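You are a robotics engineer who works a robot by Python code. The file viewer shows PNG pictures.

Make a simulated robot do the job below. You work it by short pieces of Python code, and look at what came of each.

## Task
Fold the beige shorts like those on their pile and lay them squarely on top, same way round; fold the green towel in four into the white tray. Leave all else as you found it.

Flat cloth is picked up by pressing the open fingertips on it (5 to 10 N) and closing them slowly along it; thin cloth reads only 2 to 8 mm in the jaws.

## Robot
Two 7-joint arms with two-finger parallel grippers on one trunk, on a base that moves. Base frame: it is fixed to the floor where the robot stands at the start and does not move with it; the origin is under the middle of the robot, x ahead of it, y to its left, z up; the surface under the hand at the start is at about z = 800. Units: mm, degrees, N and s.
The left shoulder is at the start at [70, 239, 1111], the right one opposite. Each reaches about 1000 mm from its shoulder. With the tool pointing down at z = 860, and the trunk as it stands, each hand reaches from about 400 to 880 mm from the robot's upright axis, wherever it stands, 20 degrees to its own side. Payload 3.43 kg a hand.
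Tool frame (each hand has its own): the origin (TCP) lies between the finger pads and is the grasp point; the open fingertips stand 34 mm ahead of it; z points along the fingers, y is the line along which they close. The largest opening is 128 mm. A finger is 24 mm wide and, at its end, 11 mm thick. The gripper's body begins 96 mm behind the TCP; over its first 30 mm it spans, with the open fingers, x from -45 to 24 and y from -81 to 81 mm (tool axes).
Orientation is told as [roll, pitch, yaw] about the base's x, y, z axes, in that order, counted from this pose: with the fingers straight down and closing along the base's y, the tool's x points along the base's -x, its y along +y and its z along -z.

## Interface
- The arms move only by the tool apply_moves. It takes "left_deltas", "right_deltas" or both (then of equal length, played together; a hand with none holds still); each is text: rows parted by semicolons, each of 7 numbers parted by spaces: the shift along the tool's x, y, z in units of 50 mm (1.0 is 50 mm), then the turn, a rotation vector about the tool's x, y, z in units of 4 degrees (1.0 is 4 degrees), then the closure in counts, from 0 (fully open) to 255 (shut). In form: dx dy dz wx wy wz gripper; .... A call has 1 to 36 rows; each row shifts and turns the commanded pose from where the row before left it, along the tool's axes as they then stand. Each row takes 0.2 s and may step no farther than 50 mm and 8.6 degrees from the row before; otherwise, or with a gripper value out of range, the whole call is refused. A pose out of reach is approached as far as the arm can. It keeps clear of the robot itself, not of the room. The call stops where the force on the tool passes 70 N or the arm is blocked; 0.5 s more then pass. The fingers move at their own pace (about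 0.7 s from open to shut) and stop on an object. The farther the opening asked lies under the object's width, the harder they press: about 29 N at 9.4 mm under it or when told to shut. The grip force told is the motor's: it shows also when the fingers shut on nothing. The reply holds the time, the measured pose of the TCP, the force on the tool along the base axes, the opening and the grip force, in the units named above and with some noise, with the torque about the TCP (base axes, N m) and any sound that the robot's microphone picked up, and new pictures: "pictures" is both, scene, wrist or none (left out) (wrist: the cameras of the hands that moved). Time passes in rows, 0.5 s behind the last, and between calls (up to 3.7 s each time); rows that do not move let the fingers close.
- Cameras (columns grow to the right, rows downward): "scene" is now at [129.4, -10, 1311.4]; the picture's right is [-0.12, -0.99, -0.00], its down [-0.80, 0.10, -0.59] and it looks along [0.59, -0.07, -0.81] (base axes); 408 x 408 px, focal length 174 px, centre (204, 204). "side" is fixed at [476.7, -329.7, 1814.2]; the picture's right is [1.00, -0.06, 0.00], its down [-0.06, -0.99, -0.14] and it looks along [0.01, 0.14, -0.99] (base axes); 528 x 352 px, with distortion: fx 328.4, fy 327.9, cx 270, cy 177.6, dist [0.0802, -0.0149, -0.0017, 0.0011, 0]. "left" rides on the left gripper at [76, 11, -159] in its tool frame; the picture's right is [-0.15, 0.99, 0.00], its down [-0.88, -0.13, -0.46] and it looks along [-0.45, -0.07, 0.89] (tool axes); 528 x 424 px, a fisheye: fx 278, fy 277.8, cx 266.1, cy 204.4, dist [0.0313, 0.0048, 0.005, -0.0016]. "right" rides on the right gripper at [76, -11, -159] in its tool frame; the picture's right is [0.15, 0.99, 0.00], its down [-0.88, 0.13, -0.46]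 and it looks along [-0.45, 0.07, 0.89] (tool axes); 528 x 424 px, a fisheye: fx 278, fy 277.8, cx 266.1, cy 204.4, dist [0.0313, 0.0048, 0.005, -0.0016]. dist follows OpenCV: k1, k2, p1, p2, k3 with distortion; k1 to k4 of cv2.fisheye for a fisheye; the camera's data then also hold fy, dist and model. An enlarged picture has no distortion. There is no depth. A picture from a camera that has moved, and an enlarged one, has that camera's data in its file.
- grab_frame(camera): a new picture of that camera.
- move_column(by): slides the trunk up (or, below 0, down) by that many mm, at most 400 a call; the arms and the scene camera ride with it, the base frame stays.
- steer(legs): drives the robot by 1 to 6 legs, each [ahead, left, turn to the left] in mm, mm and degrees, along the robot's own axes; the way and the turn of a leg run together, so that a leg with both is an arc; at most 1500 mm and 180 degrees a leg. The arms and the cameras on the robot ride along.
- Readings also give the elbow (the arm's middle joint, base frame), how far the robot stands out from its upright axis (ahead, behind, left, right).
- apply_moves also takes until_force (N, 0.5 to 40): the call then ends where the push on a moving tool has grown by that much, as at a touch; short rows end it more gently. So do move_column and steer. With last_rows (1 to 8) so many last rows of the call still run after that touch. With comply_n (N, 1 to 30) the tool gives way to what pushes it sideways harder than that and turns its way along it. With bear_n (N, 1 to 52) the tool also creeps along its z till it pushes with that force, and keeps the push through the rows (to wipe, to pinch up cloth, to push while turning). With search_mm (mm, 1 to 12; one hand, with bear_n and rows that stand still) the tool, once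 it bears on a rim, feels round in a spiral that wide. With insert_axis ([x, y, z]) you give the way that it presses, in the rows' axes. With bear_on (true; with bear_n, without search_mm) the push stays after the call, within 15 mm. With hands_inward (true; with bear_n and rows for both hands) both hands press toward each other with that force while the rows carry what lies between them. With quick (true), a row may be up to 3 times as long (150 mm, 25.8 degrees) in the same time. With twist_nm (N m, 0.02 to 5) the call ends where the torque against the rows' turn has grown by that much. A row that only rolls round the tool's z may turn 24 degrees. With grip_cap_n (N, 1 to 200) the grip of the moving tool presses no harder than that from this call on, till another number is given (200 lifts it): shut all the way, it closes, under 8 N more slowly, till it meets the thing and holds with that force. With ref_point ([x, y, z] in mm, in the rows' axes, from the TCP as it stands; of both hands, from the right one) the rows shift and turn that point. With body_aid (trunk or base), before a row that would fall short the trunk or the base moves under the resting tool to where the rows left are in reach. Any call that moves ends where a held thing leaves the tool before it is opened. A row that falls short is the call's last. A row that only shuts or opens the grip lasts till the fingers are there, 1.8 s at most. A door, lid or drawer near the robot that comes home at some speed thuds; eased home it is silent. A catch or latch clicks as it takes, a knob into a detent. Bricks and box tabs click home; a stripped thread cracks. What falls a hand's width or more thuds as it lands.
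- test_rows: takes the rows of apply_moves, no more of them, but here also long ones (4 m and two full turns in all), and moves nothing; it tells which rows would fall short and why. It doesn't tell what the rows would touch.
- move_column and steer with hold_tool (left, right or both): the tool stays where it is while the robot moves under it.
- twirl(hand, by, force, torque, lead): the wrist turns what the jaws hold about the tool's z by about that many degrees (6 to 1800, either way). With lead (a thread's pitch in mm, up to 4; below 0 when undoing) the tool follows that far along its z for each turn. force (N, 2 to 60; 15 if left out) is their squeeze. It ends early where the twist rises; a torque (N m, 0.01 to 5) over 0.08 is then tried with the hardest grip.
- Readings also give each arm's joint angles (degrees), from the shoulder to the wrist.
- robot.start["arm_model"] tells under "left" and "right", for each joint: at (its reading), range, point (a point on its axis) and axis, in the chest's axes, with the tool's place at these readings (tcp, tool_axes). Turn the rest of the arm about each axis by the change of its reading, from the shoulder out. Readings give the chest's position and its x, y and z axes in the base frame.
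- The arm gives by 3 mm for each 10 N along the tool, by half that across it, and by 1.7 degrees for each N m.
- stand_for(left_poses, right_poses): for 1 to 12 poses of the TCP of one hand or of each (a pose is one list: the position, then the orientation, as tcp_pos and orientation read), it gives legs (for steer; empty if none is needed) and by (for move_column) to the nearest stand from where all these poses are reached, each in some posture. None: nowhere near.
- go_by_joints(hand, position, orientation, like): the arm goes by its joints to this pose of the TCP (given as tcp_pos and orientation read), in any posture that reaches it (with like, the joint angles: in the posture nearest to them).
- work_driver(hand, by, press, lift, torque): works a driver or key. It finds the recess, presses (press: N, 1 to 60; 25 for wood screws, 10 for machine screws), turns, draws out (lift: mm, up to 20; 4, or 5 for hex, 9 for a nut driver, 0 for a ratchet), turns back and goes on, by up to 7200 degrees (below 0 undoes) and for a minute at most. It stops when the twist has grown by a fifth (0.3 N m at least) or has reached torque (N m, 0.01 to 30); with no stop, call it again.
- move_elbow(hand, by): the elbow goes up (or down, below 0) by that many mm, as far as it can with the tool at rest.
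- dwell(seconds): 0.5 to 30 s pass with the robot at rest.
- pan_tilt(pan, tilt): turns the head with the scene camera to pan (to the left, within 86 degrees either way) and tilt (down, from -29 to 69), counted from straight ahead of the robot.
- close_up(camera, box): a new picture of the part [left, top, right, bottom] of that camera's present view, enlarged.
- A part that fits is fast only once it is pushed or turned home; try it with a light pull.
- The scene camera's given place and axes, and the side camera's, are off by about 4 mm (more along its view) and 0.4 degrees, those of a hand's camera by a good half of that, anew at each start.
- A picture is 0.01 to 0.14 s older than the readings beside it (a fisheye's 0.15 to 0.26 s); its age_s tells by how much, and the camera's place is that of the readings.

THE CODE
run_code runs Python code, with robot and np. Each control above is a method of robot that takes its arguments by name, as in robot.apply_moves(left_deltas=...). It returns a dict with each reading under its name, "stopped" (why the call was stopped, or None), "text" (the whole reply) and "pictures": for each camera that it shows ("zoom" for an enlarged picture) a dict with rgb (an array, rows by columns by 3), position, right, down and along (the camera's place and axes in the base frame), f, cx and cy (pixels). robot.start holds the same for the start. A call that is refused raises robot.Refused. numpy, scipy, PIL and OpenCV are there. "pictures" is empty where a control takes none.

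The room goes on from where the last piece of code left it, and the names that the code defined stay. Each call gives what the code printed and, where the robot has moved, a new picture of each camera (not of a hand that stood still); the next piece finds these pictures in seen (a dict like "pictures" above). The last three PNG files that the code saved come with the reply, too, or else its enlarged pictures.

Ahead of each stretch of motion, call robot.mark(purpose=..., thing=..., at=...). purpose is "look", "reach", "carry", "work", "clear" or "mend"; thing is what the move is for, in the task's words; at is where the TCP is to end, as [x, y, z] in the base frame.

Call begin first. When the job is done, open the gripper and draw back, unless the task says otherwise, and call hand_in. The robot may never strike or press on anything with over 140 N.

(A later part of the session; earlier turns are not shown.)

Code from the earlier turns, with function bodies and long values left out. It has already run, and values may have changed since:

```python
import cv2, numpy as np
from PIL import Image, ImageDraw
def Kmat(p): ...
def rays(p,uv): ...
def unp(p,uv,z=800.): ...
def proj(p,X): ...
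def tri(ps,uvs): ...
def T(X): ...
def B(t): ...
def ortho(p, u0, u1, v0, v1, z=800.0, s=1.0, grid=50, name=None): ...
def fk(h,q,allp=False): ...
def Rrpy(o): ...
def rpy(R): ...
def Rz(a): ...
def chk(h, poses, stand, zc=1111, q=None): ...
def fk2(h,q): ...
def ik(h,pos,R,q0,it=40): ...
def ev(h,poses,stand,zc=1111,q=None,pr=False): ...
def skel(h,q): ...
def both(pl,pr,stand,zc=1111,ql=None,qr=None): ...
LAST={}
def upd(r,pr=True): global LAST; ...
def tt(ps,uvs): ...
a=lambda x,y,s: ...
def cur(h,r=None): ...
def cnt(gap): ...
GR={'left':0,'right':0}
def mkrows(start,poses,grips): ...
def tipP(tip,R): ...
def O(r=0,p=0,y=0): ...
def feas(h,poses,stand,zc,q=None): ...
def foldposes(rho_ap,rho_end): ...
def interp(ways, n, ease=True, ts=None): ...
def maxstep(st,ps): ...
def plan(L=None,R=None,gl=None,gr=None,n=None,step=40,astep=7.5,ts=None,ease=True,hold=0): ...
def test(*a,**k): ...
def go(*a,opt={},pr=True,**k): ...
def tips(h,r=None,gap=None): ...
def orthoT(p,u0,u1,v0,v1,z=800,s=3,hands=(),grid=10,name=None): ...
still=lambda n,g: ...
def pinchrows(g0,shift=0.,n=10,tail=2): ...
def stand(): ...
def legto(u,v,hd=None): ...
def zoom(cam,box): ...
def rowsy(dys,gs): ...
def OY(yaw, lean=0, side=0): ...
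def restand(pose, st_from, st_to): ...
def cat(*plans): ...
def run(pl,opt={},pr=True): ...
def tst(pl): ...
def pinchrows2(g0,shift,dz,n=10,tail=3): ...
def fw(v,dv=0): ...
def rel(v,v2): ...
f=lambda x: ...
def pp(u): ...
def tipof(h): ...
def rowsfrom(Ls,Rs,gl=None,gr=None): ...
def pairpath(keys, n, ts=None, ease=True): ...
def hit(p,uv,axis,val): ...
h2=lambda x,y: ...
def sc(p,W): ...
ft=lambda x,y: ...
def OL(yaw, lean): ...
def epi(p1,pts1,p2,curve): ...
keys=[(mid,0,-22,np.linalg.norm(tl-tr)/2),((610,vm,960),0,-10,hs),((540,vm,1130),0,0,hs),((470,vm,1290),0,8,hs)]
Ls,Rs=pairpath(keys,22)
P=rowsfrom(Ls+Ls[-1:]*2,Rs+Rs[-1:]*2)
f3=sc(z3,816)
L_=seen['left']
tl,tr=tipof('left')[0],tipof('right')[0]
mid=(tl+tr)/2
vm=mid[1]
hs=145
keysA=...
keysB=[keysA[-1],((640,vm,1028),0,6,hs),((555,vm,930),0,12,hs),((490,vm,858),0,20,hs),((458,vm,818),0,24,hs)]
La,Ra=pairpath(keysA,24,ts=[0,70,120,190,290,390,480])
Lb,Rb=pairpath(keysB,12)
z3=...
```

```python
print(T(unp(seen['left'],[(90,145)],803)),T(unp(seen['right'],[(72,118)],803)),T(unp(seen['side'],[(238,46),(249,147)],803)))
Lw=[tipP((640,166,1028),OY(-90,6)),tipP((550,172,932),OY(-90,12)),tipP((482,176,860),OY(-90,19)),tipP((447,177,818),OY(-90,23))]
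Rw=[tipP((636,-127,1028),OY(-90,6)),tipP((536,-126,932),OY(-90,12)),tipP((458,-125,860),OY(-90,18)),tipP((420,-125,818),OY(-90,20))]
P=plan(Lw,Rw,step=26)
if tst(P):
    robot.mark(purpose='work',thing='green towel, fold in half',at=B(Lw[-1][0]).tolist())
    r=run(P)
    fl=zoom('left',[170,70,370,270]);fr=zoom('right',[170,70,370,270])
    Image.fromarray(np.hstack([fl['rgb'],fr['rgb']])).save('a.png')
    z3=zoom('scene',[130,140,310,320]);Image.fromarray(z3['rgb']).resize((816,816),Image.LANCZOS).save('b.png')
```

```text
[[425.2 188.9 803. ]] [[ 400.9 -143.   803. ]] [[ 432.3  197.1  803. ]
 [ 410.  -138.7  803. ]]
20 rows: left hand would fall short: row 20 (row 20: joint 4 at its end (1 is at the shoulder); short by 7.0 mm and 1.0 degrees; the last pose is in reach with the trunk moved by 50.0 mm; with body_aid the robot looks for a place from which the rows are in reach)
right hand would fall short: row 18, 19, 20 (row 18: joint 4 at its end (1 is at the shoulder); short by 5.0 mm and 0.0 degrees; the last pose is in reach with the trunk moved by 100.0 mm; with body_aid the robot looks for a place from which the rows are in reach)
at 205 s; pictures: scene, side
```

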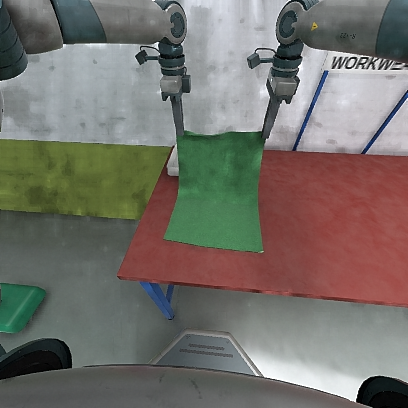

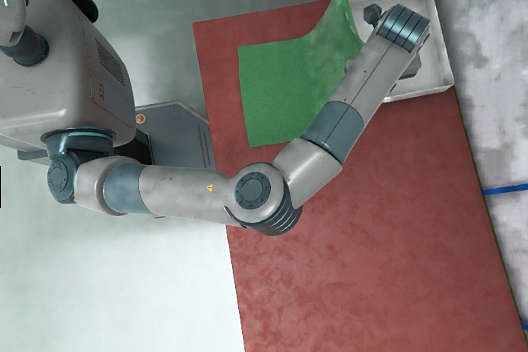

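```python
Lw=[tipP((640,165,1028),OY(-90,6)),tipP((552,170,932),OY(-90,10)),tipP((486,173,860),OY(-90,14)),tipP((452,174,816),OY(-90,16))]
Rw=[tipP((636,-127,1028),OY(-90,6)),tipP((536,-127,932),OY(-90,8)),tipP((456,-127,860),OY(-90,9)),tipP((418,-127,816),OY(-90,9))]
P=plan(Lw,Rw,step=26)
if tst(P):
    robot.mark(purpose='work',thing='green towel, fold in half',at=B(Lw[-1][0]).tolist())
    r=run(P)
    fl=zoom('left',[170,70,370,270]);fr=zoom('right',[170,70,370,270])
    Image.fromarray(np.hstack([fl['rgb'],fr['rgb']])).save('a.png')
    z3=zoom('scene',[130,140,310,320]);Image.fromarray(z3['rgb']).resize((816,816),Image.LANCZOS).save('b.png')
```

```text
20 rows: every row is in reach
left T [442.8 174.  848.3] rpy [ 15.9   0.  -90.2] F [0.8, 0.4, 0.4] gap 4.4 gf 20.1 q [115, 32, -127, 139, 69, -63, 20]
right T [ 412.6 -126.7  849.3] rpy [  9.2  -0.2 -89.9] F [0.9, -0.2, 0.9] gap 3.1 gf 18.6 q [110, 34, -120, 140, -103, 68, 17]
t 209.5 stand [-17.1  15.9] 0.5 chest z 1110.1 stopped None
left joints allow a turn about the tool's z of: [200.0, -160.0]
right joints allow a turn about the tool's z of: [160.0, -190.0]
at 209 s; pictures: scene, right, left, side, a.png, b.png
```

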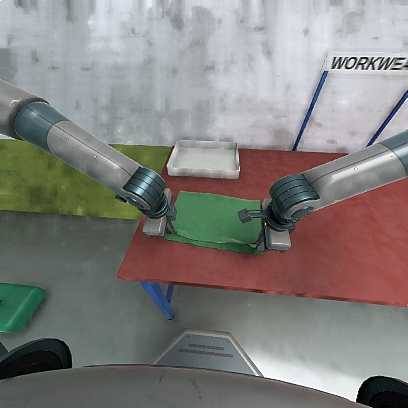

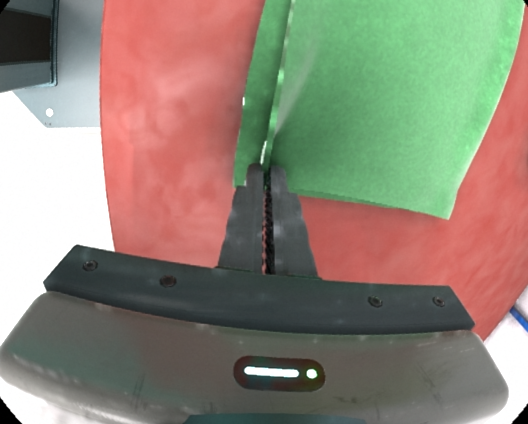

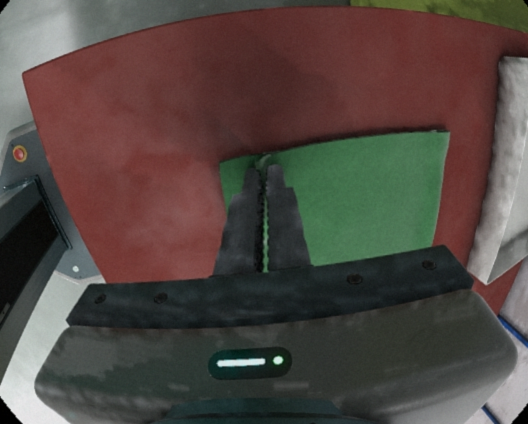

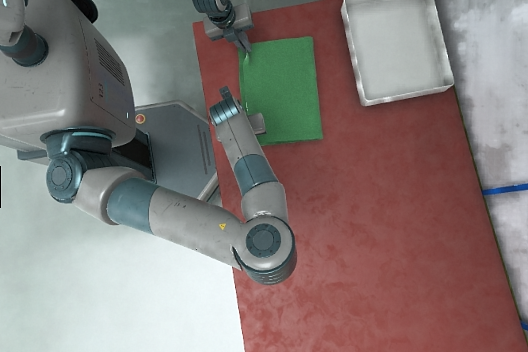

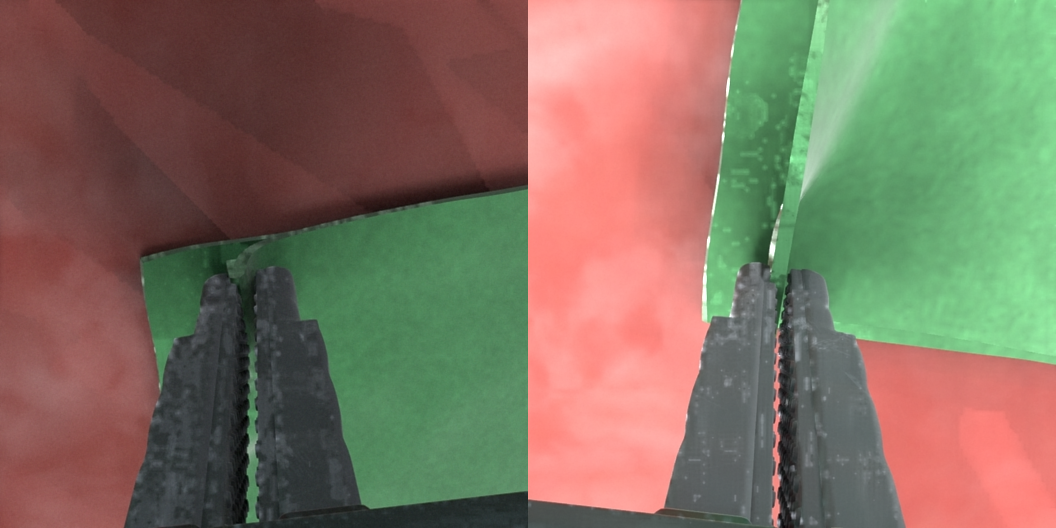

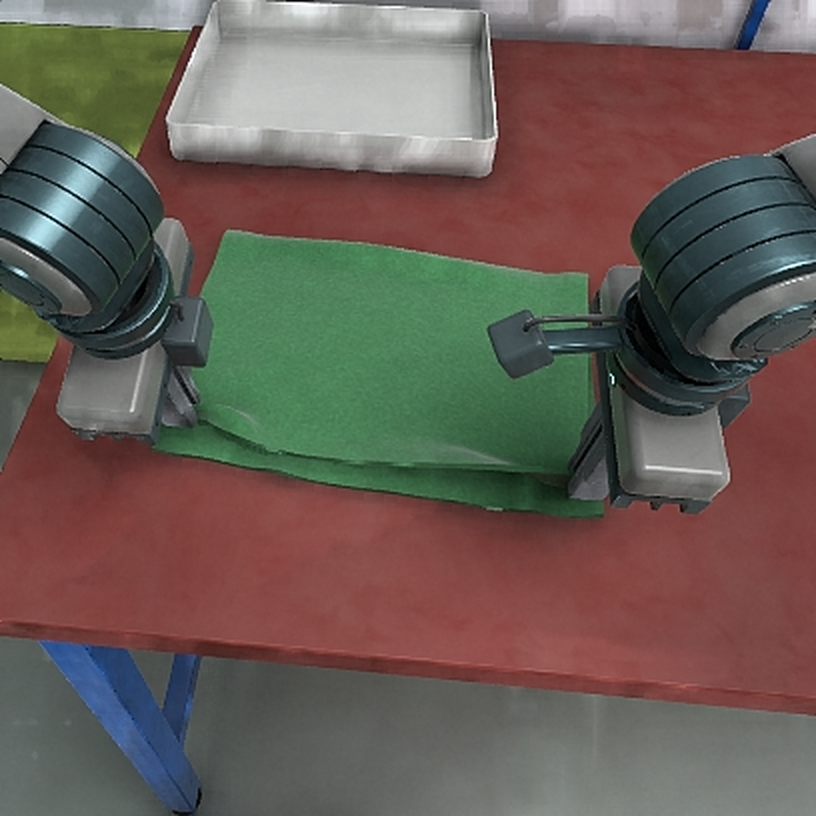

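```python
SC=seen['scene'];s=stand()
for z in (100,200,300): print(z,T(unp(SC,[(186,329),(229,332),(150,365),(263,375)],z))[:,:2].round().tolist())
print('foot',T(unp(SC,[(171,319)],20)),'leg top',T(unp(SC,[(146,282)],450)))
print('button',tt([seen['left'],seen['side']],[(20,154),(141,118)]))
print('base edge',tt([seen['right'],SC],[(20,125),(263,375)]))
ql=LAST['left_joint angles'];qr=LAST['right_joint angles']
for st in [tuple(s),(30,60,0),(0,60,-15),(0,0,15)]:
  for ve,ln in ((-125,7),(172,-7)):
    far=(640,ve,804);near=(430 if ve<0 else 445,ve,804)
    A_=both(tipP(far,OY(-180,0,ln)),tipP(near,OY(-180,0,ln)),st,ql=[100,20,-100,80,100,-80,-100],qr=[100,30,-100,110,-80,80,70])
    B_=both(tipP(near,OY(0,0,ln)),tipP(far,OY(0,0,ln)),st,ql=[100,30,-100,110,90,-80,80],qr=[100,20,-100,80,-80,80,-110])
    print(np.round(st),ve,'Lfar',A_,'Rfar',B_)
for st in [(60,60,0),(80,30,0),(100,10,0),(100,0,10),(120,-10,10)]:
    print(st,[both(tipP((u,202,z),OY(-90,l)),tipP((u,-8,z),OY(-90,l)),st,ql=[100,20,-100,60,100,-80,-50],qr=[100,20,-100,60,-80,80,-50]) for u,z,l in ((810,1150,15),(1005,968,32),(835,822,15))])
```

```text
100 [[259.0, 143.0], [269.0, -102.0], [91.0, 302.0], [110.0, -271.0]]
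200 [[247.0, 133.0], [256.0, -92.0], [93.0, 279.0], [110.0, -247.0]]
300 [[236.0, 124.0], [244.0, -82.0], [95.0, 257.0], [111.0, -223.0]]
foot [[310.3 253.6  20. ]] leg top [[382.6 331.6 450. ]]
button (array([-82.1, 216.3, 285.6]), [0.1, 0.1])
base edge (array([ 113. , -129.1,  674.5]), [2.5, 2.5])
[-17.  16.   0.] -125 Lfar [0, 9, 0, 13, 176] Rfar [0, 15, 0, 38, 166]
[-17.  16.   0.] 172 Lfar [0, 37, 0, 15, 151] Rfar [0, 16, 0, 8, 163]
[30 60  0] -125 Lfar [0, 6, 0, 5, 190] Rfar [0, 9, 0, 39, 173]
[30 60  0] 172 Lfar [0, 38, 0, 19, 171] Rfar [0, 9, 0, 17, 183]
[  0  60 -15] -125 Lfar [0, 27, 0, 21, 201] Rfar [0, 26, 0, 37, 139]
[  0  60 -15] 172 Lfar [0, 38, 0, 4, 175] Rfar [0, 3, 105, 1, 221]
[ 0  0 15] -125 Lfar [136, 1, 6, 1, 247] Rfar [0, 2, 0, 38, 185]
[ 0  0 15] 172 Lfar [0, 35, 0, 28, 131] Rfar [0, 24, 0, 29, 187]
(60, 60, 0) [[0, 22, 0, 23, 210], [0, 31, 0, 21, 210], [0, 41, 0, 38, 210]]
(80, 30, 0) [[0, 22, 0, 24, 210], [0, 39, 0, 23, 210], [0, 41, 0, 37, 210]]
(100, 10, 0) [[0, 22, 0, 24, 210], [0, 44, 0, 24, 210], [0, 41, 0, 36, 210]]
(100, 0, 10) [[0, 23, 0, 23, 210], [0, 26, 0, 41, 210], [0, 42, 0, 40, 210]]
(120, -10, 10) [[0, 24, 0, 24, 210], [0, 31, 0, 42, 210], [0, 42, 0, 40, 210]]
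at 209 s; pictures: none, as the robot has not moved
```

```python
tl,tr=tipof('left')[0],tipof('right')[0]
g=cnt(30)
p0=({'left_deltas':still(2,g),'right_deltas':still(2,g)},{})
Lw=[tipP(tl+[-22,0,22],OY(-90,8)),tipP((432,130,885),OY(-72,2)),tipP((432,0,900),OY(-35,0,3)),tipP((428,-122,850),OY(0,0,8))]
Rw=[tipP(tr+[-16,0,22],OY(-90,2)),tipP((470,-135,890),OY(-72,0)),tipP((590,-135,900),OY(-35,0,3)),tipP((625,-124,850),OY(0,0,8))]
f=lambda x: g if x<0.3 else cnt(46)
P=cat(p0,plan(Lw,Rw,gl=f,gr=f,ts=[0,.13,.36,.68,1],astep=8,hold=1))
if tst(P):
    robot.mark(purpose='reach',thing='half-folded green towel, right edge',at=B(Rw[-1][0]).tolist())
    r=run(P)
    fl=zoom('left',[130,40,400,310]);fr=zoom('right',[130,40,400,310])
    Image.fromarray(np.hstack([orthoT(fl,360,500,-190,-50,z=806,s=4,hands=['left'],grid=20),orthoT(fr,560,700,-190,-50,z=806,s=4,hands=['right'],grid=20)])).save('a.png')
    z1=zoom('side',[215,20,350,160]);ortho(z1,360,720,-200,240,z=806,s=2,name='b.png');
```

```text
22 rows: every row is in reach
left T [ 428.8 -126.5  883.7] rpy [ 8.  -0.2  0.1] F [-0.5, 0.5, -0.4] gap 46.2 gf 0.0 q [119, -14, -117, 97, 119, -64, 94]
right T [ 625.6 -129.2  882.6] rpy [ 8.1  0.3 -0.2] F [-0.8, -0.9, -0.1] gap 46.2 gf 0.0 q [101, 34, -106, 94, -77, 73, -122]
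t 215.4 stand [-17.1  15.9] 0.5 chest z 1109.6 stopped None
left joints allow a turn about the tool's z of: [270.0, -60.0]
right joints allow a turn about the tool's z of: [310.0, -50.0]
at 215 s; pictures: scene, right, left, side, a.png, b.png
```

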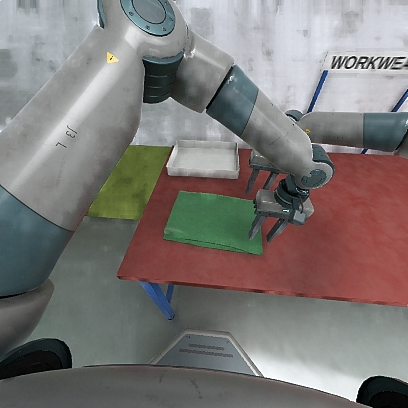

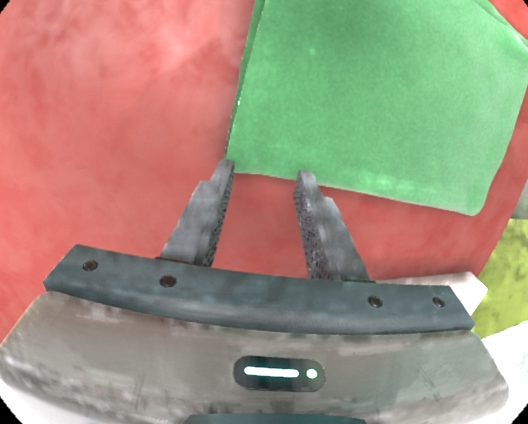

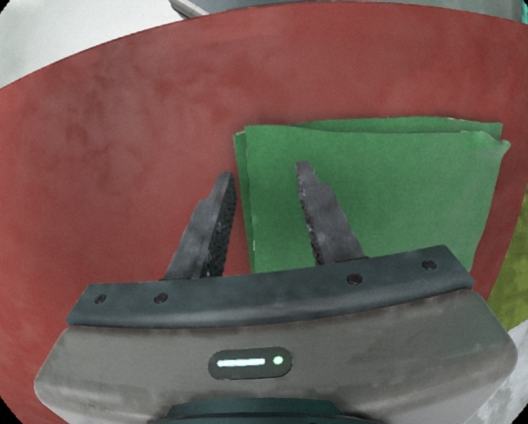

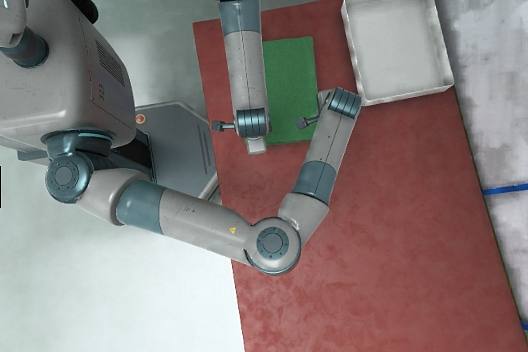

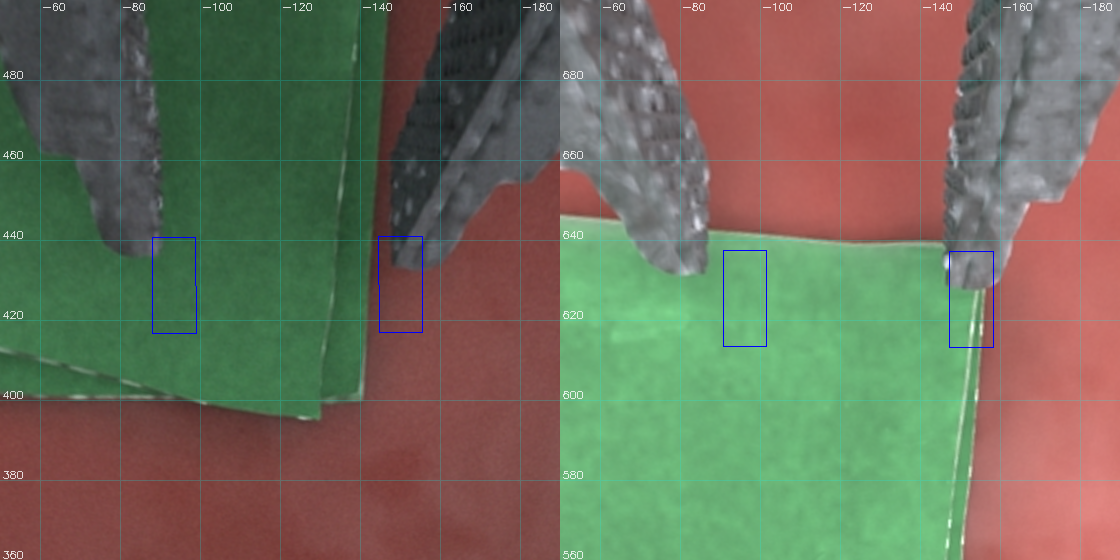

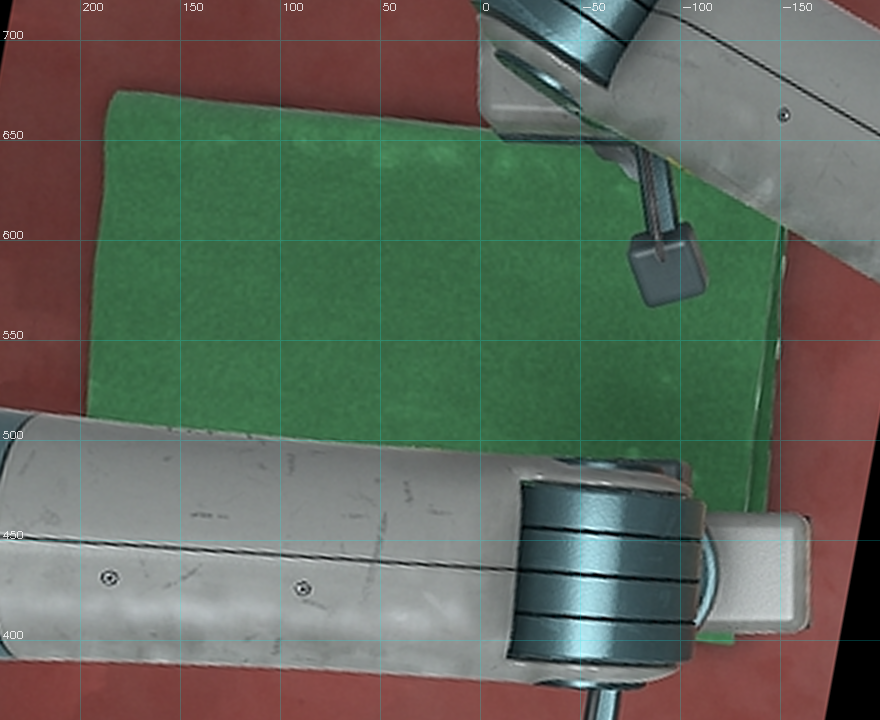

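```python
g=cnt(46); Rg=OL(-4,7); print(Rg[:,2])
P=plan([tipP((420,-123,807),Rg)],[tipP((619,-137.5,807),Rg)],n=4)
if tst(P):
    r=run(P,pr=False)
    r=upd(robot.apply_moves(left_deltas=still(4,g),right_deltas=still(4,g),bear_n=8))
    fl=zoom('left',[170,80,370,280]);fr=zoom('right',[170,80,370,280])
    Image.fromarray(np.hstack([fl['rgb'],fr['rgb']])).save('a.png')
```

```text
[ 0.   0.1 -1. ]
4 rows: every row is in reach
left T [ 419.4 -126.4  837.9] rpy [ 7.   0.  -3.7] F [-0.8, 1.1, 7.9] gap 46.2 gf 0.0 q [113, -14, -118, 99, 111, -62, 96]
right T [ 618.8 -141.2  837.4] rpy [ 6.7 -0.1 -3.9] F [0.0, -1.0, 9.1] gap 46.2 gf 0.1 q [98, 35, -108, 96, -82, 70, -116]
t 217.6 stand [-17.1  15.9] 0.5 chest z 1111.5 stopped None
left joints allow a turn about the tool's z of: [270.0, -80.0]
right joints allow a turn about the tool's z of: [300.0, -50.0]
at 218 s; pictures: scene, right, left, side, a.png
```

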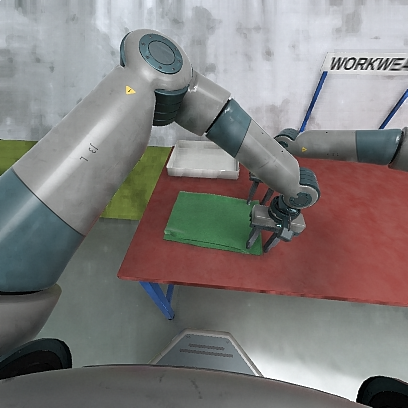

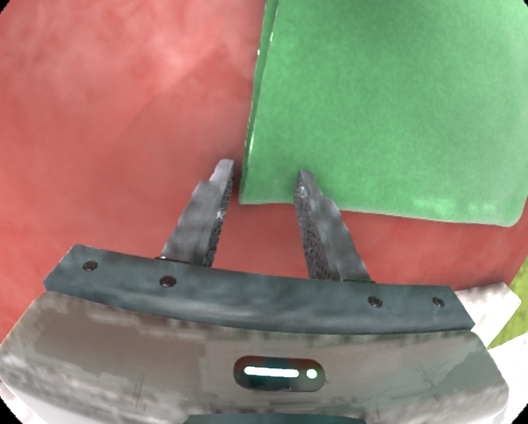

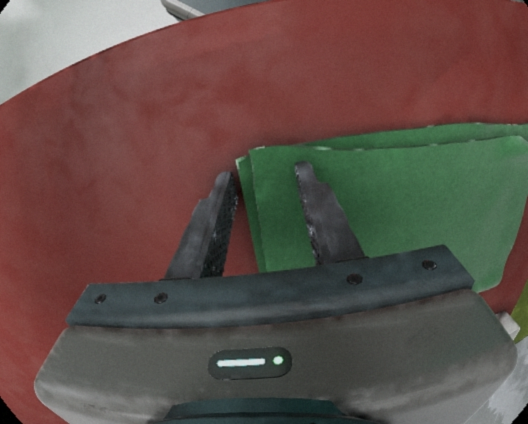

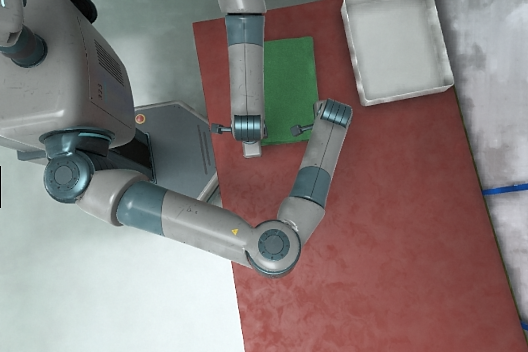

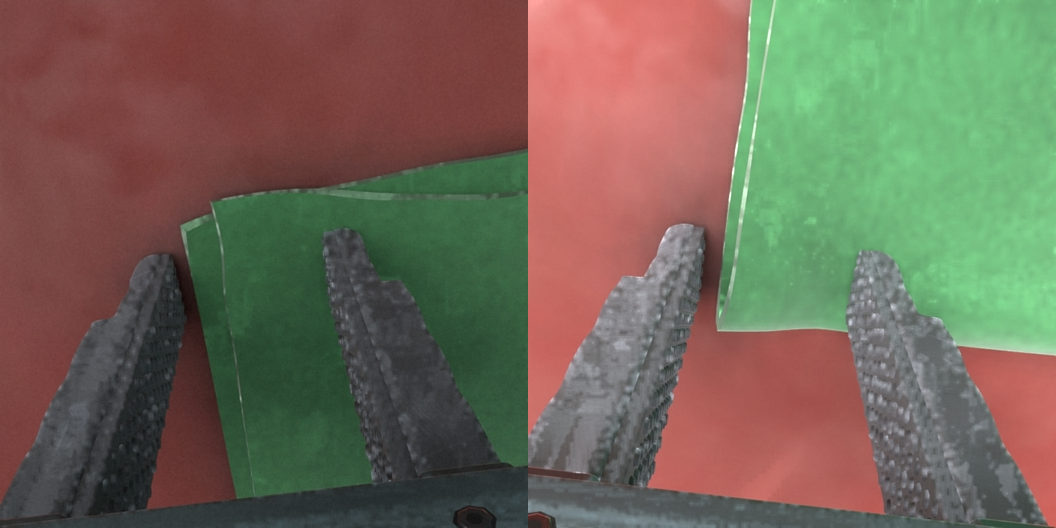

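```python
robot.mark(purpose='work',thing='half-folded green towel, pinch the right edge',at=B([620,-124,839]).tolist())
r=upd(robot.apply_moves(left_deltas=pinchrows2(46,17,1.5,n=9),right_deltas=pinchrows2(46,17,1.5,n=9),bear_n=8)); GR.update(left=255,right=255)
if r['stopped']: r=upd(robot.apply_moves(left_deltas=still(3,255),right_deltas=still(3,255)))
fl=zoom('left',[200,100,330,230]);fr=zoom('right',[200,100,330,230])
Image.fromarray(np.hstack([fl['rgb'],fr['rgb']])).save('a.png')
```

```text
left T [ 420.7 -110.7  839.5] rpy [ 6.8  0.1 -3.9] F [-0.3, -2.0, 7.5] gap 7.8 gf 24.5 q [113, -12, -118, 101, 110, -62, 96]
right T [ 619.8 -124.9  837.6] rpy [ 7.3 -0.3 -4.1] F [-0.2, -2.6, 7.8] gap 13.3 gf 29.2 q [98, 33, -108, 96, -82, 69, -115]
t 220.2 stand [-17.1  15.9] 0.5 chest z 1111.2 stopped None
left joints allow a turn about the tool's z of: [270.0, -80.0]
right joints allow a turn about the tool's z of: [300.0, -50.0]
at 220 s; pictures: scene, right, left, side, a.png
```

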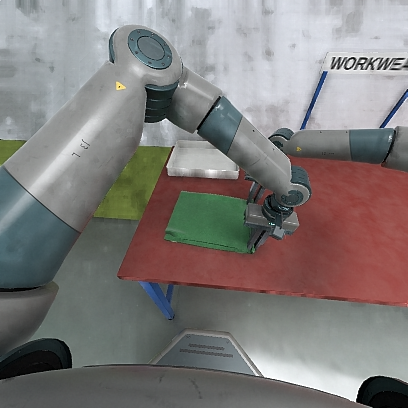

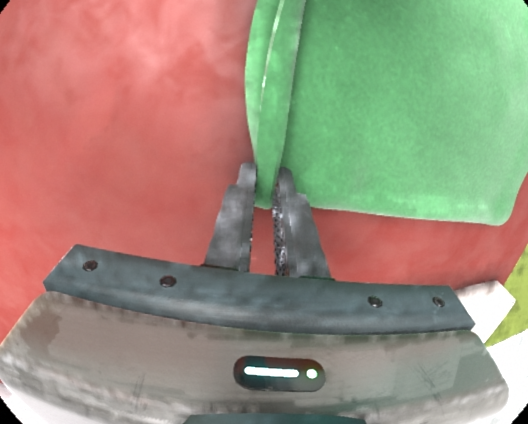

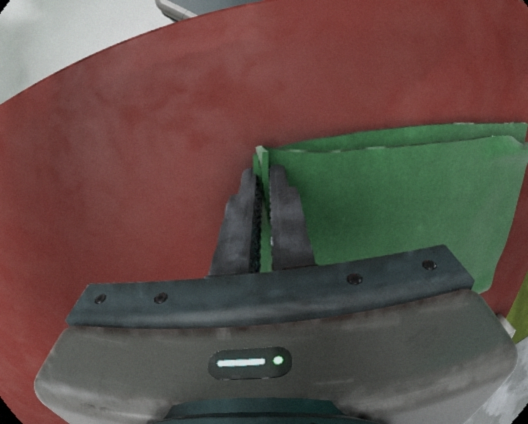

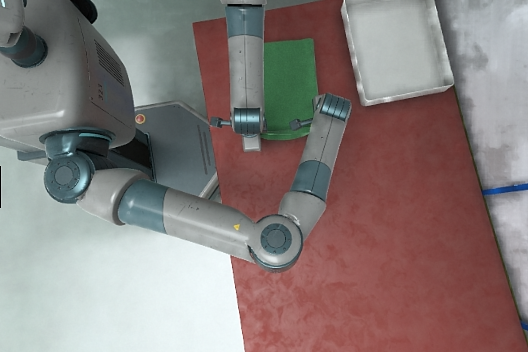

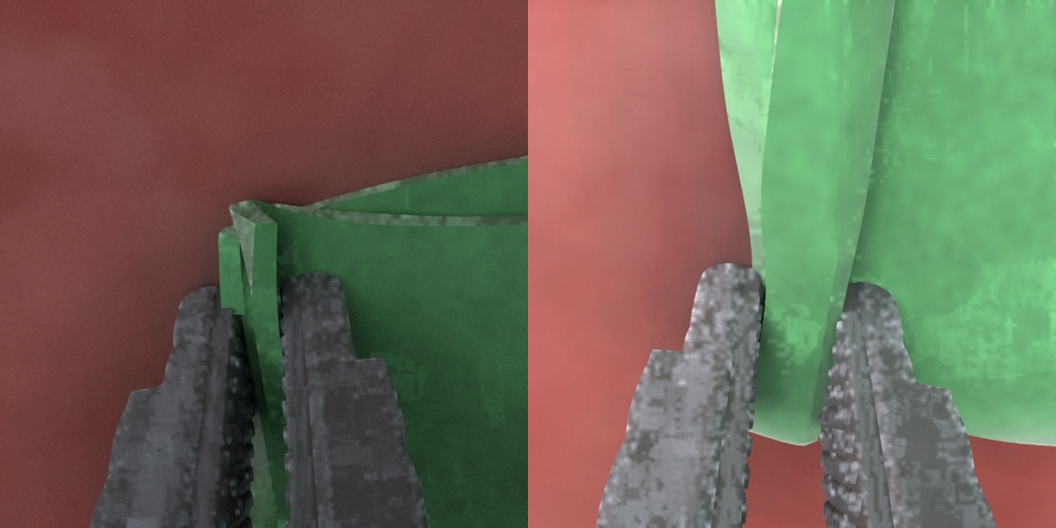

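```python
tl,tr=tipof('left')[0],tipof('right')[0]; mid=(tl+tr)/2; hs=np.linalg.norm(tl-tr)/2; y0=np.degrees(np.arctan2(-(tl-tr)[0],(tl-tr)[1])); print(mid,hs,y0)
s=stand(); stT=(60,20,0.5)
def rs(m): return restand((np.array(m,float),np.eye(3)),stT,s)[0]
keys=[(mid,y0,7,hs),(mid+[5,75,130],y0-3,4,hs),((560,50,1085),62,4,hs),((650,85,1165),25,8,hs),(rs((815,97,1180)),0,14,hs)]
Ls,Rs=pairpath(keys,30); print(maxstep(cur('left'),Ls),maxstep(cur('right'),Rs))
L2,R2=pairpath([keys[-1],(rs((815,97,1100)),0,15,hs),(rs((1005,97,968)),0,32,hs),(rs((845,97,822)),0,18,hs)],6)
if tst(rowsfrom(Ls+L2,Rs+R2)):
    robot.mark(purpose='carry',thing='half-folded green towel to the white tray',at=B([807,197,1213]).tolist())
    r=run(rowsfrom(Ls,Rs),pr=False)
    r=upd(robot.steer(legs=[legto(60,20)]))
    z3=zoom('scene',[130,40,290,220]);Image.fromarray(z3['rgb']).resize((z3['rgb'].shape[1]*2,z3['rgb'].shape[0]*2),Image.LANCZOS).save('b.png')
```

```text
[ 520.6 -113.6  804.8] 99.91747069173805 86.00028202094978
(np.float64(28.14286481117525), np.float64(5.9809590112251785)) (np.float64(23.258089712754145), np.float64(5.9809590112251785))
36 rows: every row is in reach
left T [ 807.8  199.9 1211.6] rpy [ 14.   0. -90.] F [0.6, -0.6, -0.1] gap 7.1 gf 22.2 q [120, 19, -94, 57, 102, -99, -52]
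right T [ 807.4    1.6 1209.9] rpy [ 14.   -0.1 -89.7] F [-0.3, 0.1, -0.3] gap 12.2 gf 27.4 q [125, 3, -108, 47, -64, 93, -48]
t 229.7 stand [57.2 21.8] 0.5 chest z 1110.5 stopped None
at 230 s; pictures: scene, right, left, side, b.png
```

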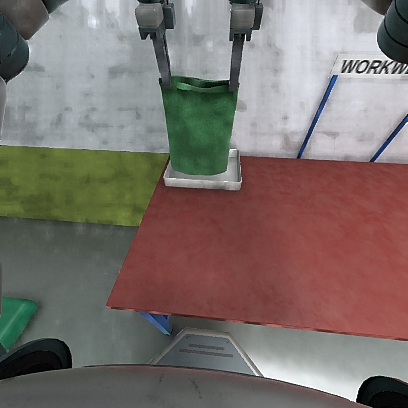

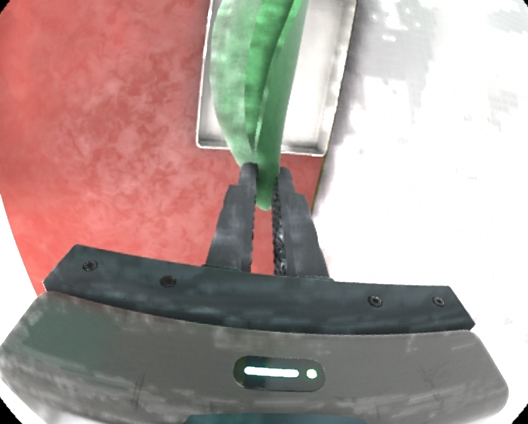

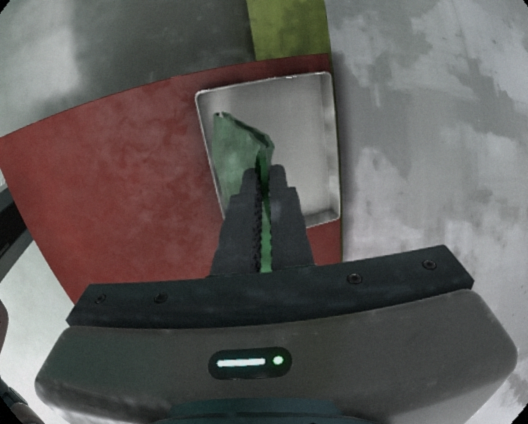

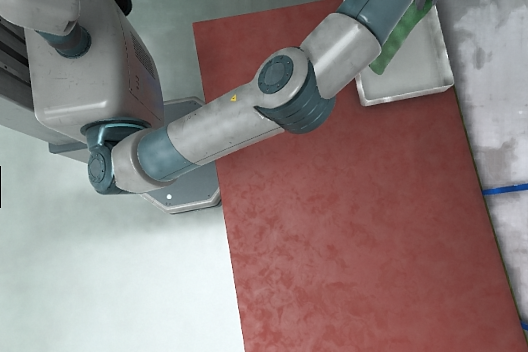

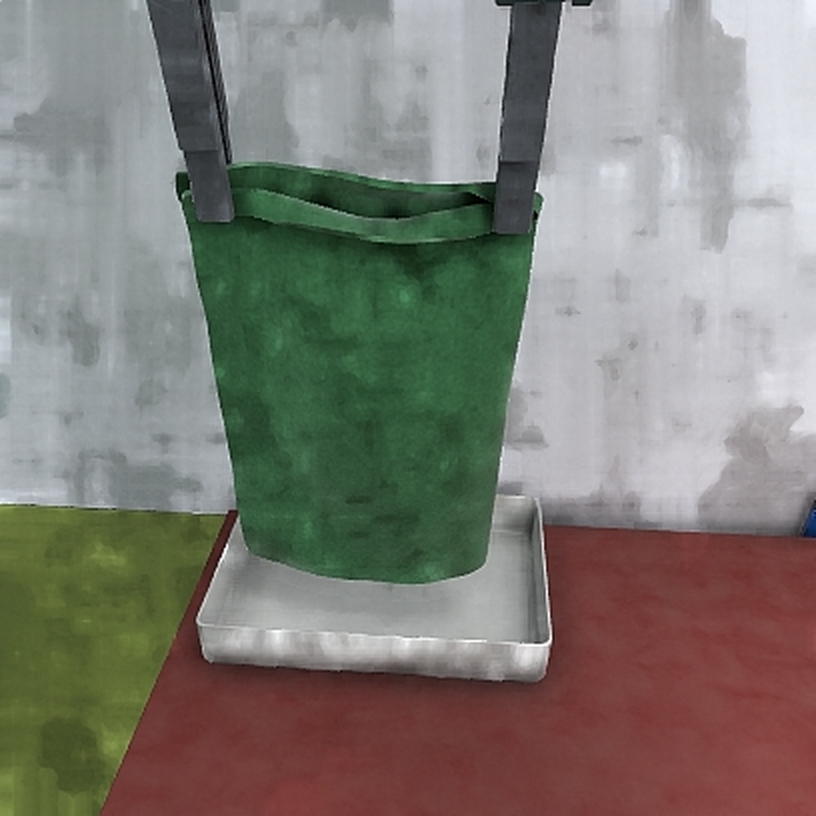

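```python
f3=sc(z3,816);L_=seen['left'];R_=seen['right'];print(z3['rgb'].shape)
print('NL',tt([z3,L_],[f3(197,622),(196,93)]),'NR',tt([z3,R_],[f3(552,643),(197,147)]),'FR',tt([z3,R_,L_],[f3(541,497),(325,156),(340,218)]))
print('BL',tt([z3,L_],[f3(246,551),(215,115)]),'BR',tt([z3,seen['side']],[f3(486,568),(379,74)]))
for z in (865,875,885): print(z,T(unp(z3,[f3(246,551),f3(330,578),f3(420,583),f3(486,568)],z)).round().tolist())
fl=zoom('left',[180,60,340,220]);fr=zoom('right',[160,0,360,200]);zsd=zoom('side',[340,10,460,110])
Image.fromarray(np.hstack([fl['rgb'],fr['rgb']])).save('a.png');Image.fromarray(zsd['rgb']).save('b.png')
print(tipof('left')[0],tipof('right')[0])
```

```text
(408, 408, 3)
NL (array([777. , 262.8, 843.6]), [1.3, 1.3]) NR (array([774.5, -74. , 846.9]), [1.5, 1.5]) FR (array([1044.8,  -75.7,  842.4]), [2.0, 0.5, 1.5])
BL (array([802.3, 217.7, 907.6]), [4.1, 4.1]) BR (array([826.4,  -9.8, 886.4]), [3.2, 3.2])
865 [[867.0, 233.0, 865.0], [830.0, 142.0, 865.0], [830.0, 54.0, 865.0], [861.0, -9.0, 865.0]]
875 [[853.0, 229.0, 875.0], [816.0, 139.0, 875.0], [816.0, 54.0, 875.0], [847.0, -8.0, 875.0]]
885 [[838.0, 224.0, 885.0], [802.0, 137.0, 885.0], [802.0, 53.0, 885.0], [832.0, -8.0, 885.0]]
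[ 816.   199.9 1178.6] [ 815.6    1.6 1176.9]
at 233 s; pictures: a.png, b.png
```

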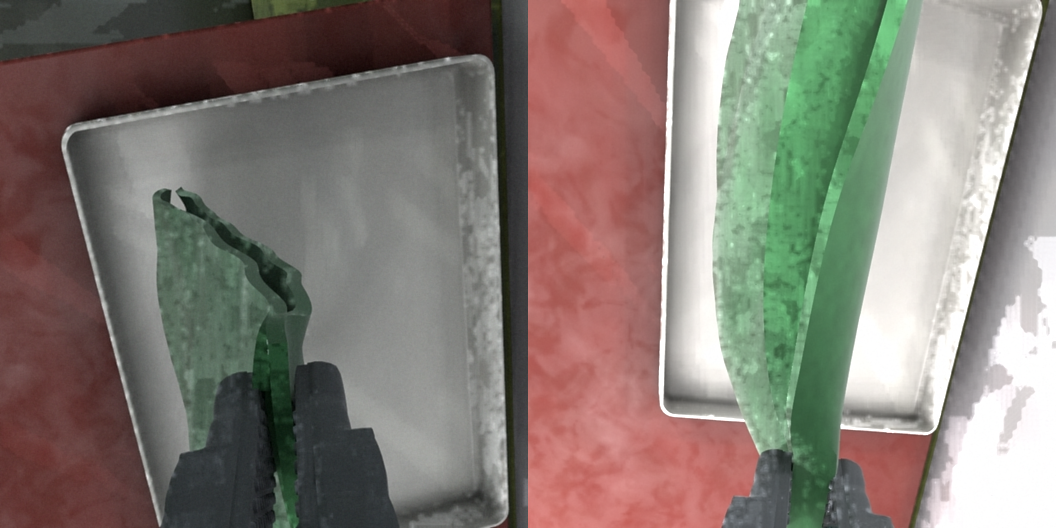

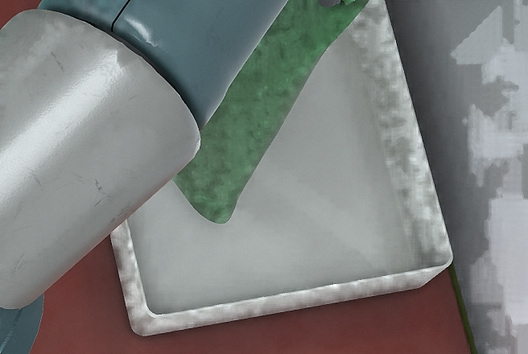

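```python
tl,tr=tipof('left')[0],tipof('right')[0]; mid=(tl+tr)/2; h0=np.linalg.norm(tl-tr)/2; hs=h0+1.2; vm=94
keysA=[(mid,0,14,h0),((826,vm+2,1130),0,14,hs),((830,vm,1094),0,15,hs),((872,vm,1078),0,19,hs),((922,vm,1036),0,24,hs),((970,vm,992),0,29,hs),((1008,vm,950),0,32,hs)]
La,Ra=pairpath(keysA,22)
P=rowsfrom(La,Ra)
if tst(P):
    robot.mark(purpose='work',thing='green towel, lay its lower half in the tray',at=B(La[-1][0]).tolist())
    r=run(P)
    z3=zoom('scene',[150,100,255,205]);Image.fromarray(z3['rgb']).resize((816,816),Image.LANCZOS).save('b.png')
    fl=zoom('left',[60,20,340,300]);fr=zoom('right',[60,0,340,280])
    Image.fromarray(np.hstack([fl['rgb'],fr['rgb']])).save('a.png')
    Image.fromarray(np.hstack([ortho(seen['left'],750,1070,-100,290,z=810,s=1.4),ortho(seen['right'],750,1070,-100,290,z=810,s=1.4)])).save('c.png')
```

```text
22 rows: every row is in reach
left T [990.2 193.1 978. ] rpy [ 32.1   0.  -90.1] F [0.8, -0.8, -0.9] gap 7.1 gf 22.7 q [98, 12, -98, 42, 83, -64, -58]
right T [992.9  -6.3 977.9] rpy [ 32.    0.1 -90.1] F [-0.2, 0.1, -0.2] gap 11.9 gf 26.9 q [100, -5, -113, 25, -81, 61, -57]
t 239.0 stand [57.2 21.8] 0.5 chest z 1110.6 stopped None
left joints allow a turn about the tool's z of: [110.0, -230.0]
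right joints allow a turn about the tool's z of: [240.0, -110.0]
at 239 s; pictures: scene, right, left, side, b.png, a.png, c.png
```

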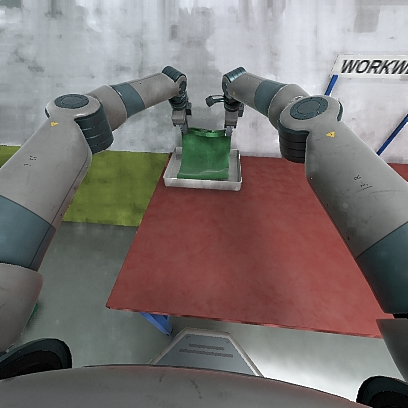

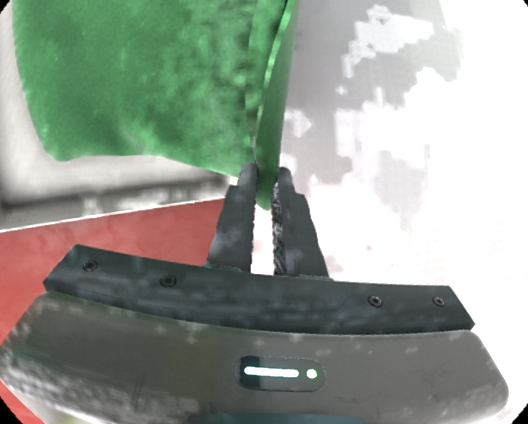

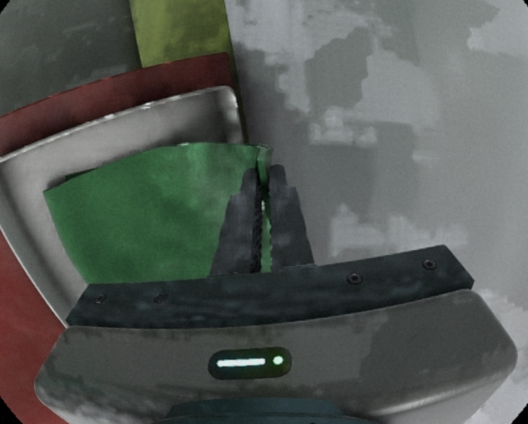

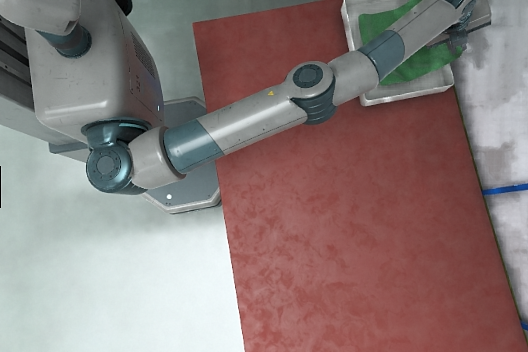

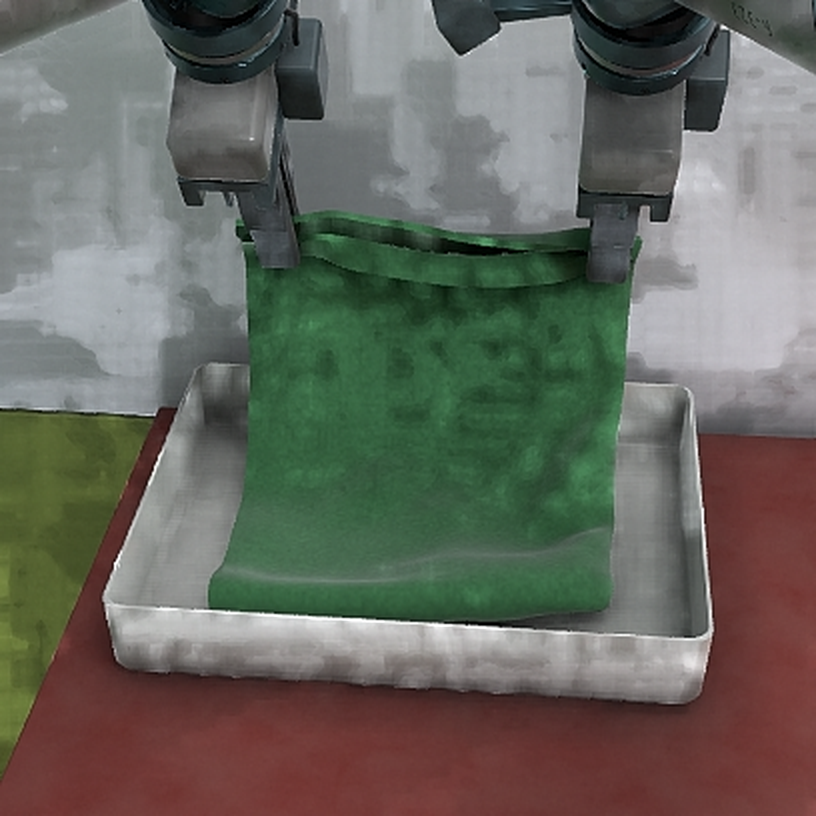

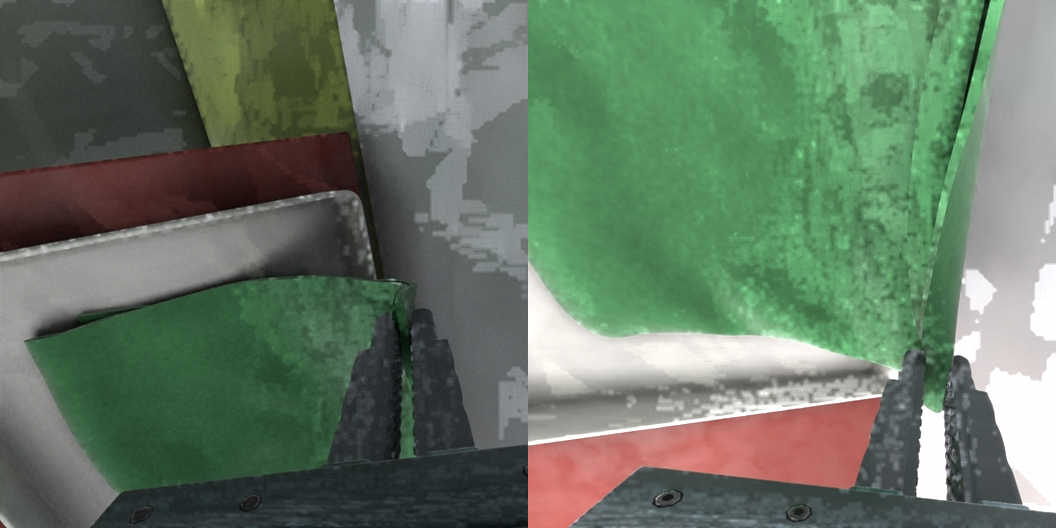

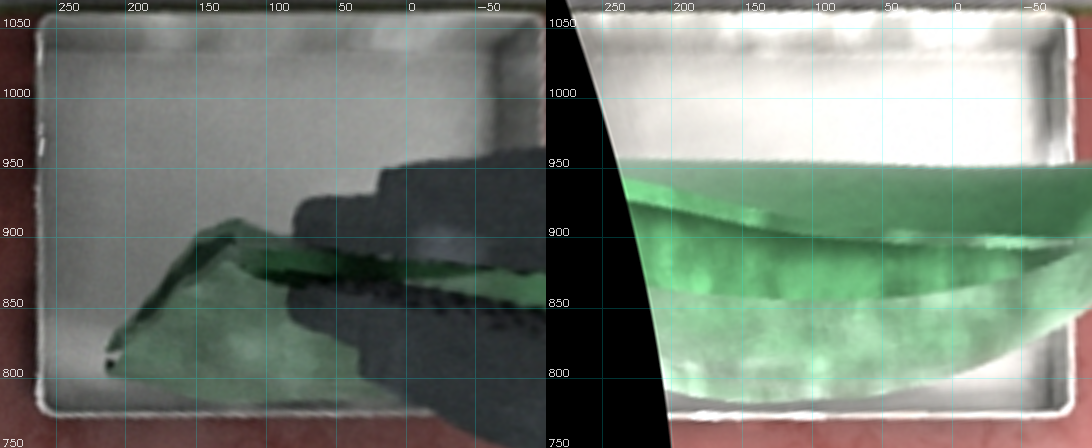

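```python
fl=zoom('left',[20,130,140,250]);fr=zoom('right',[0,70,130,200]);zsd=zoom('side',[340,0,420,95]);zq=zoom('scene',[172,150,238,195])
Image.fromarray(np.hstack([fl['rgb'],fr['rgb']])).save('a.png')
Image.fromarray(np.vstack([cv2.resize(zsd['rgb'],(816,547),interpolation=cv2.INTER_CUBIC),cv2.resize(zq['rgb'],(816,816),interpolation=cv2.INTER_CUBIC)])).save('b.png')
Image.fromarray(np.hstack([ortho(seen['left'],750,1070,-100,290,z=810,s=1.4),ortho(seen['right'],750,1070,-100,290,z=810,s=1.4)])).save('c.png')
```

```text
at 239 s; pictures: a.png, b.png, c.png
```

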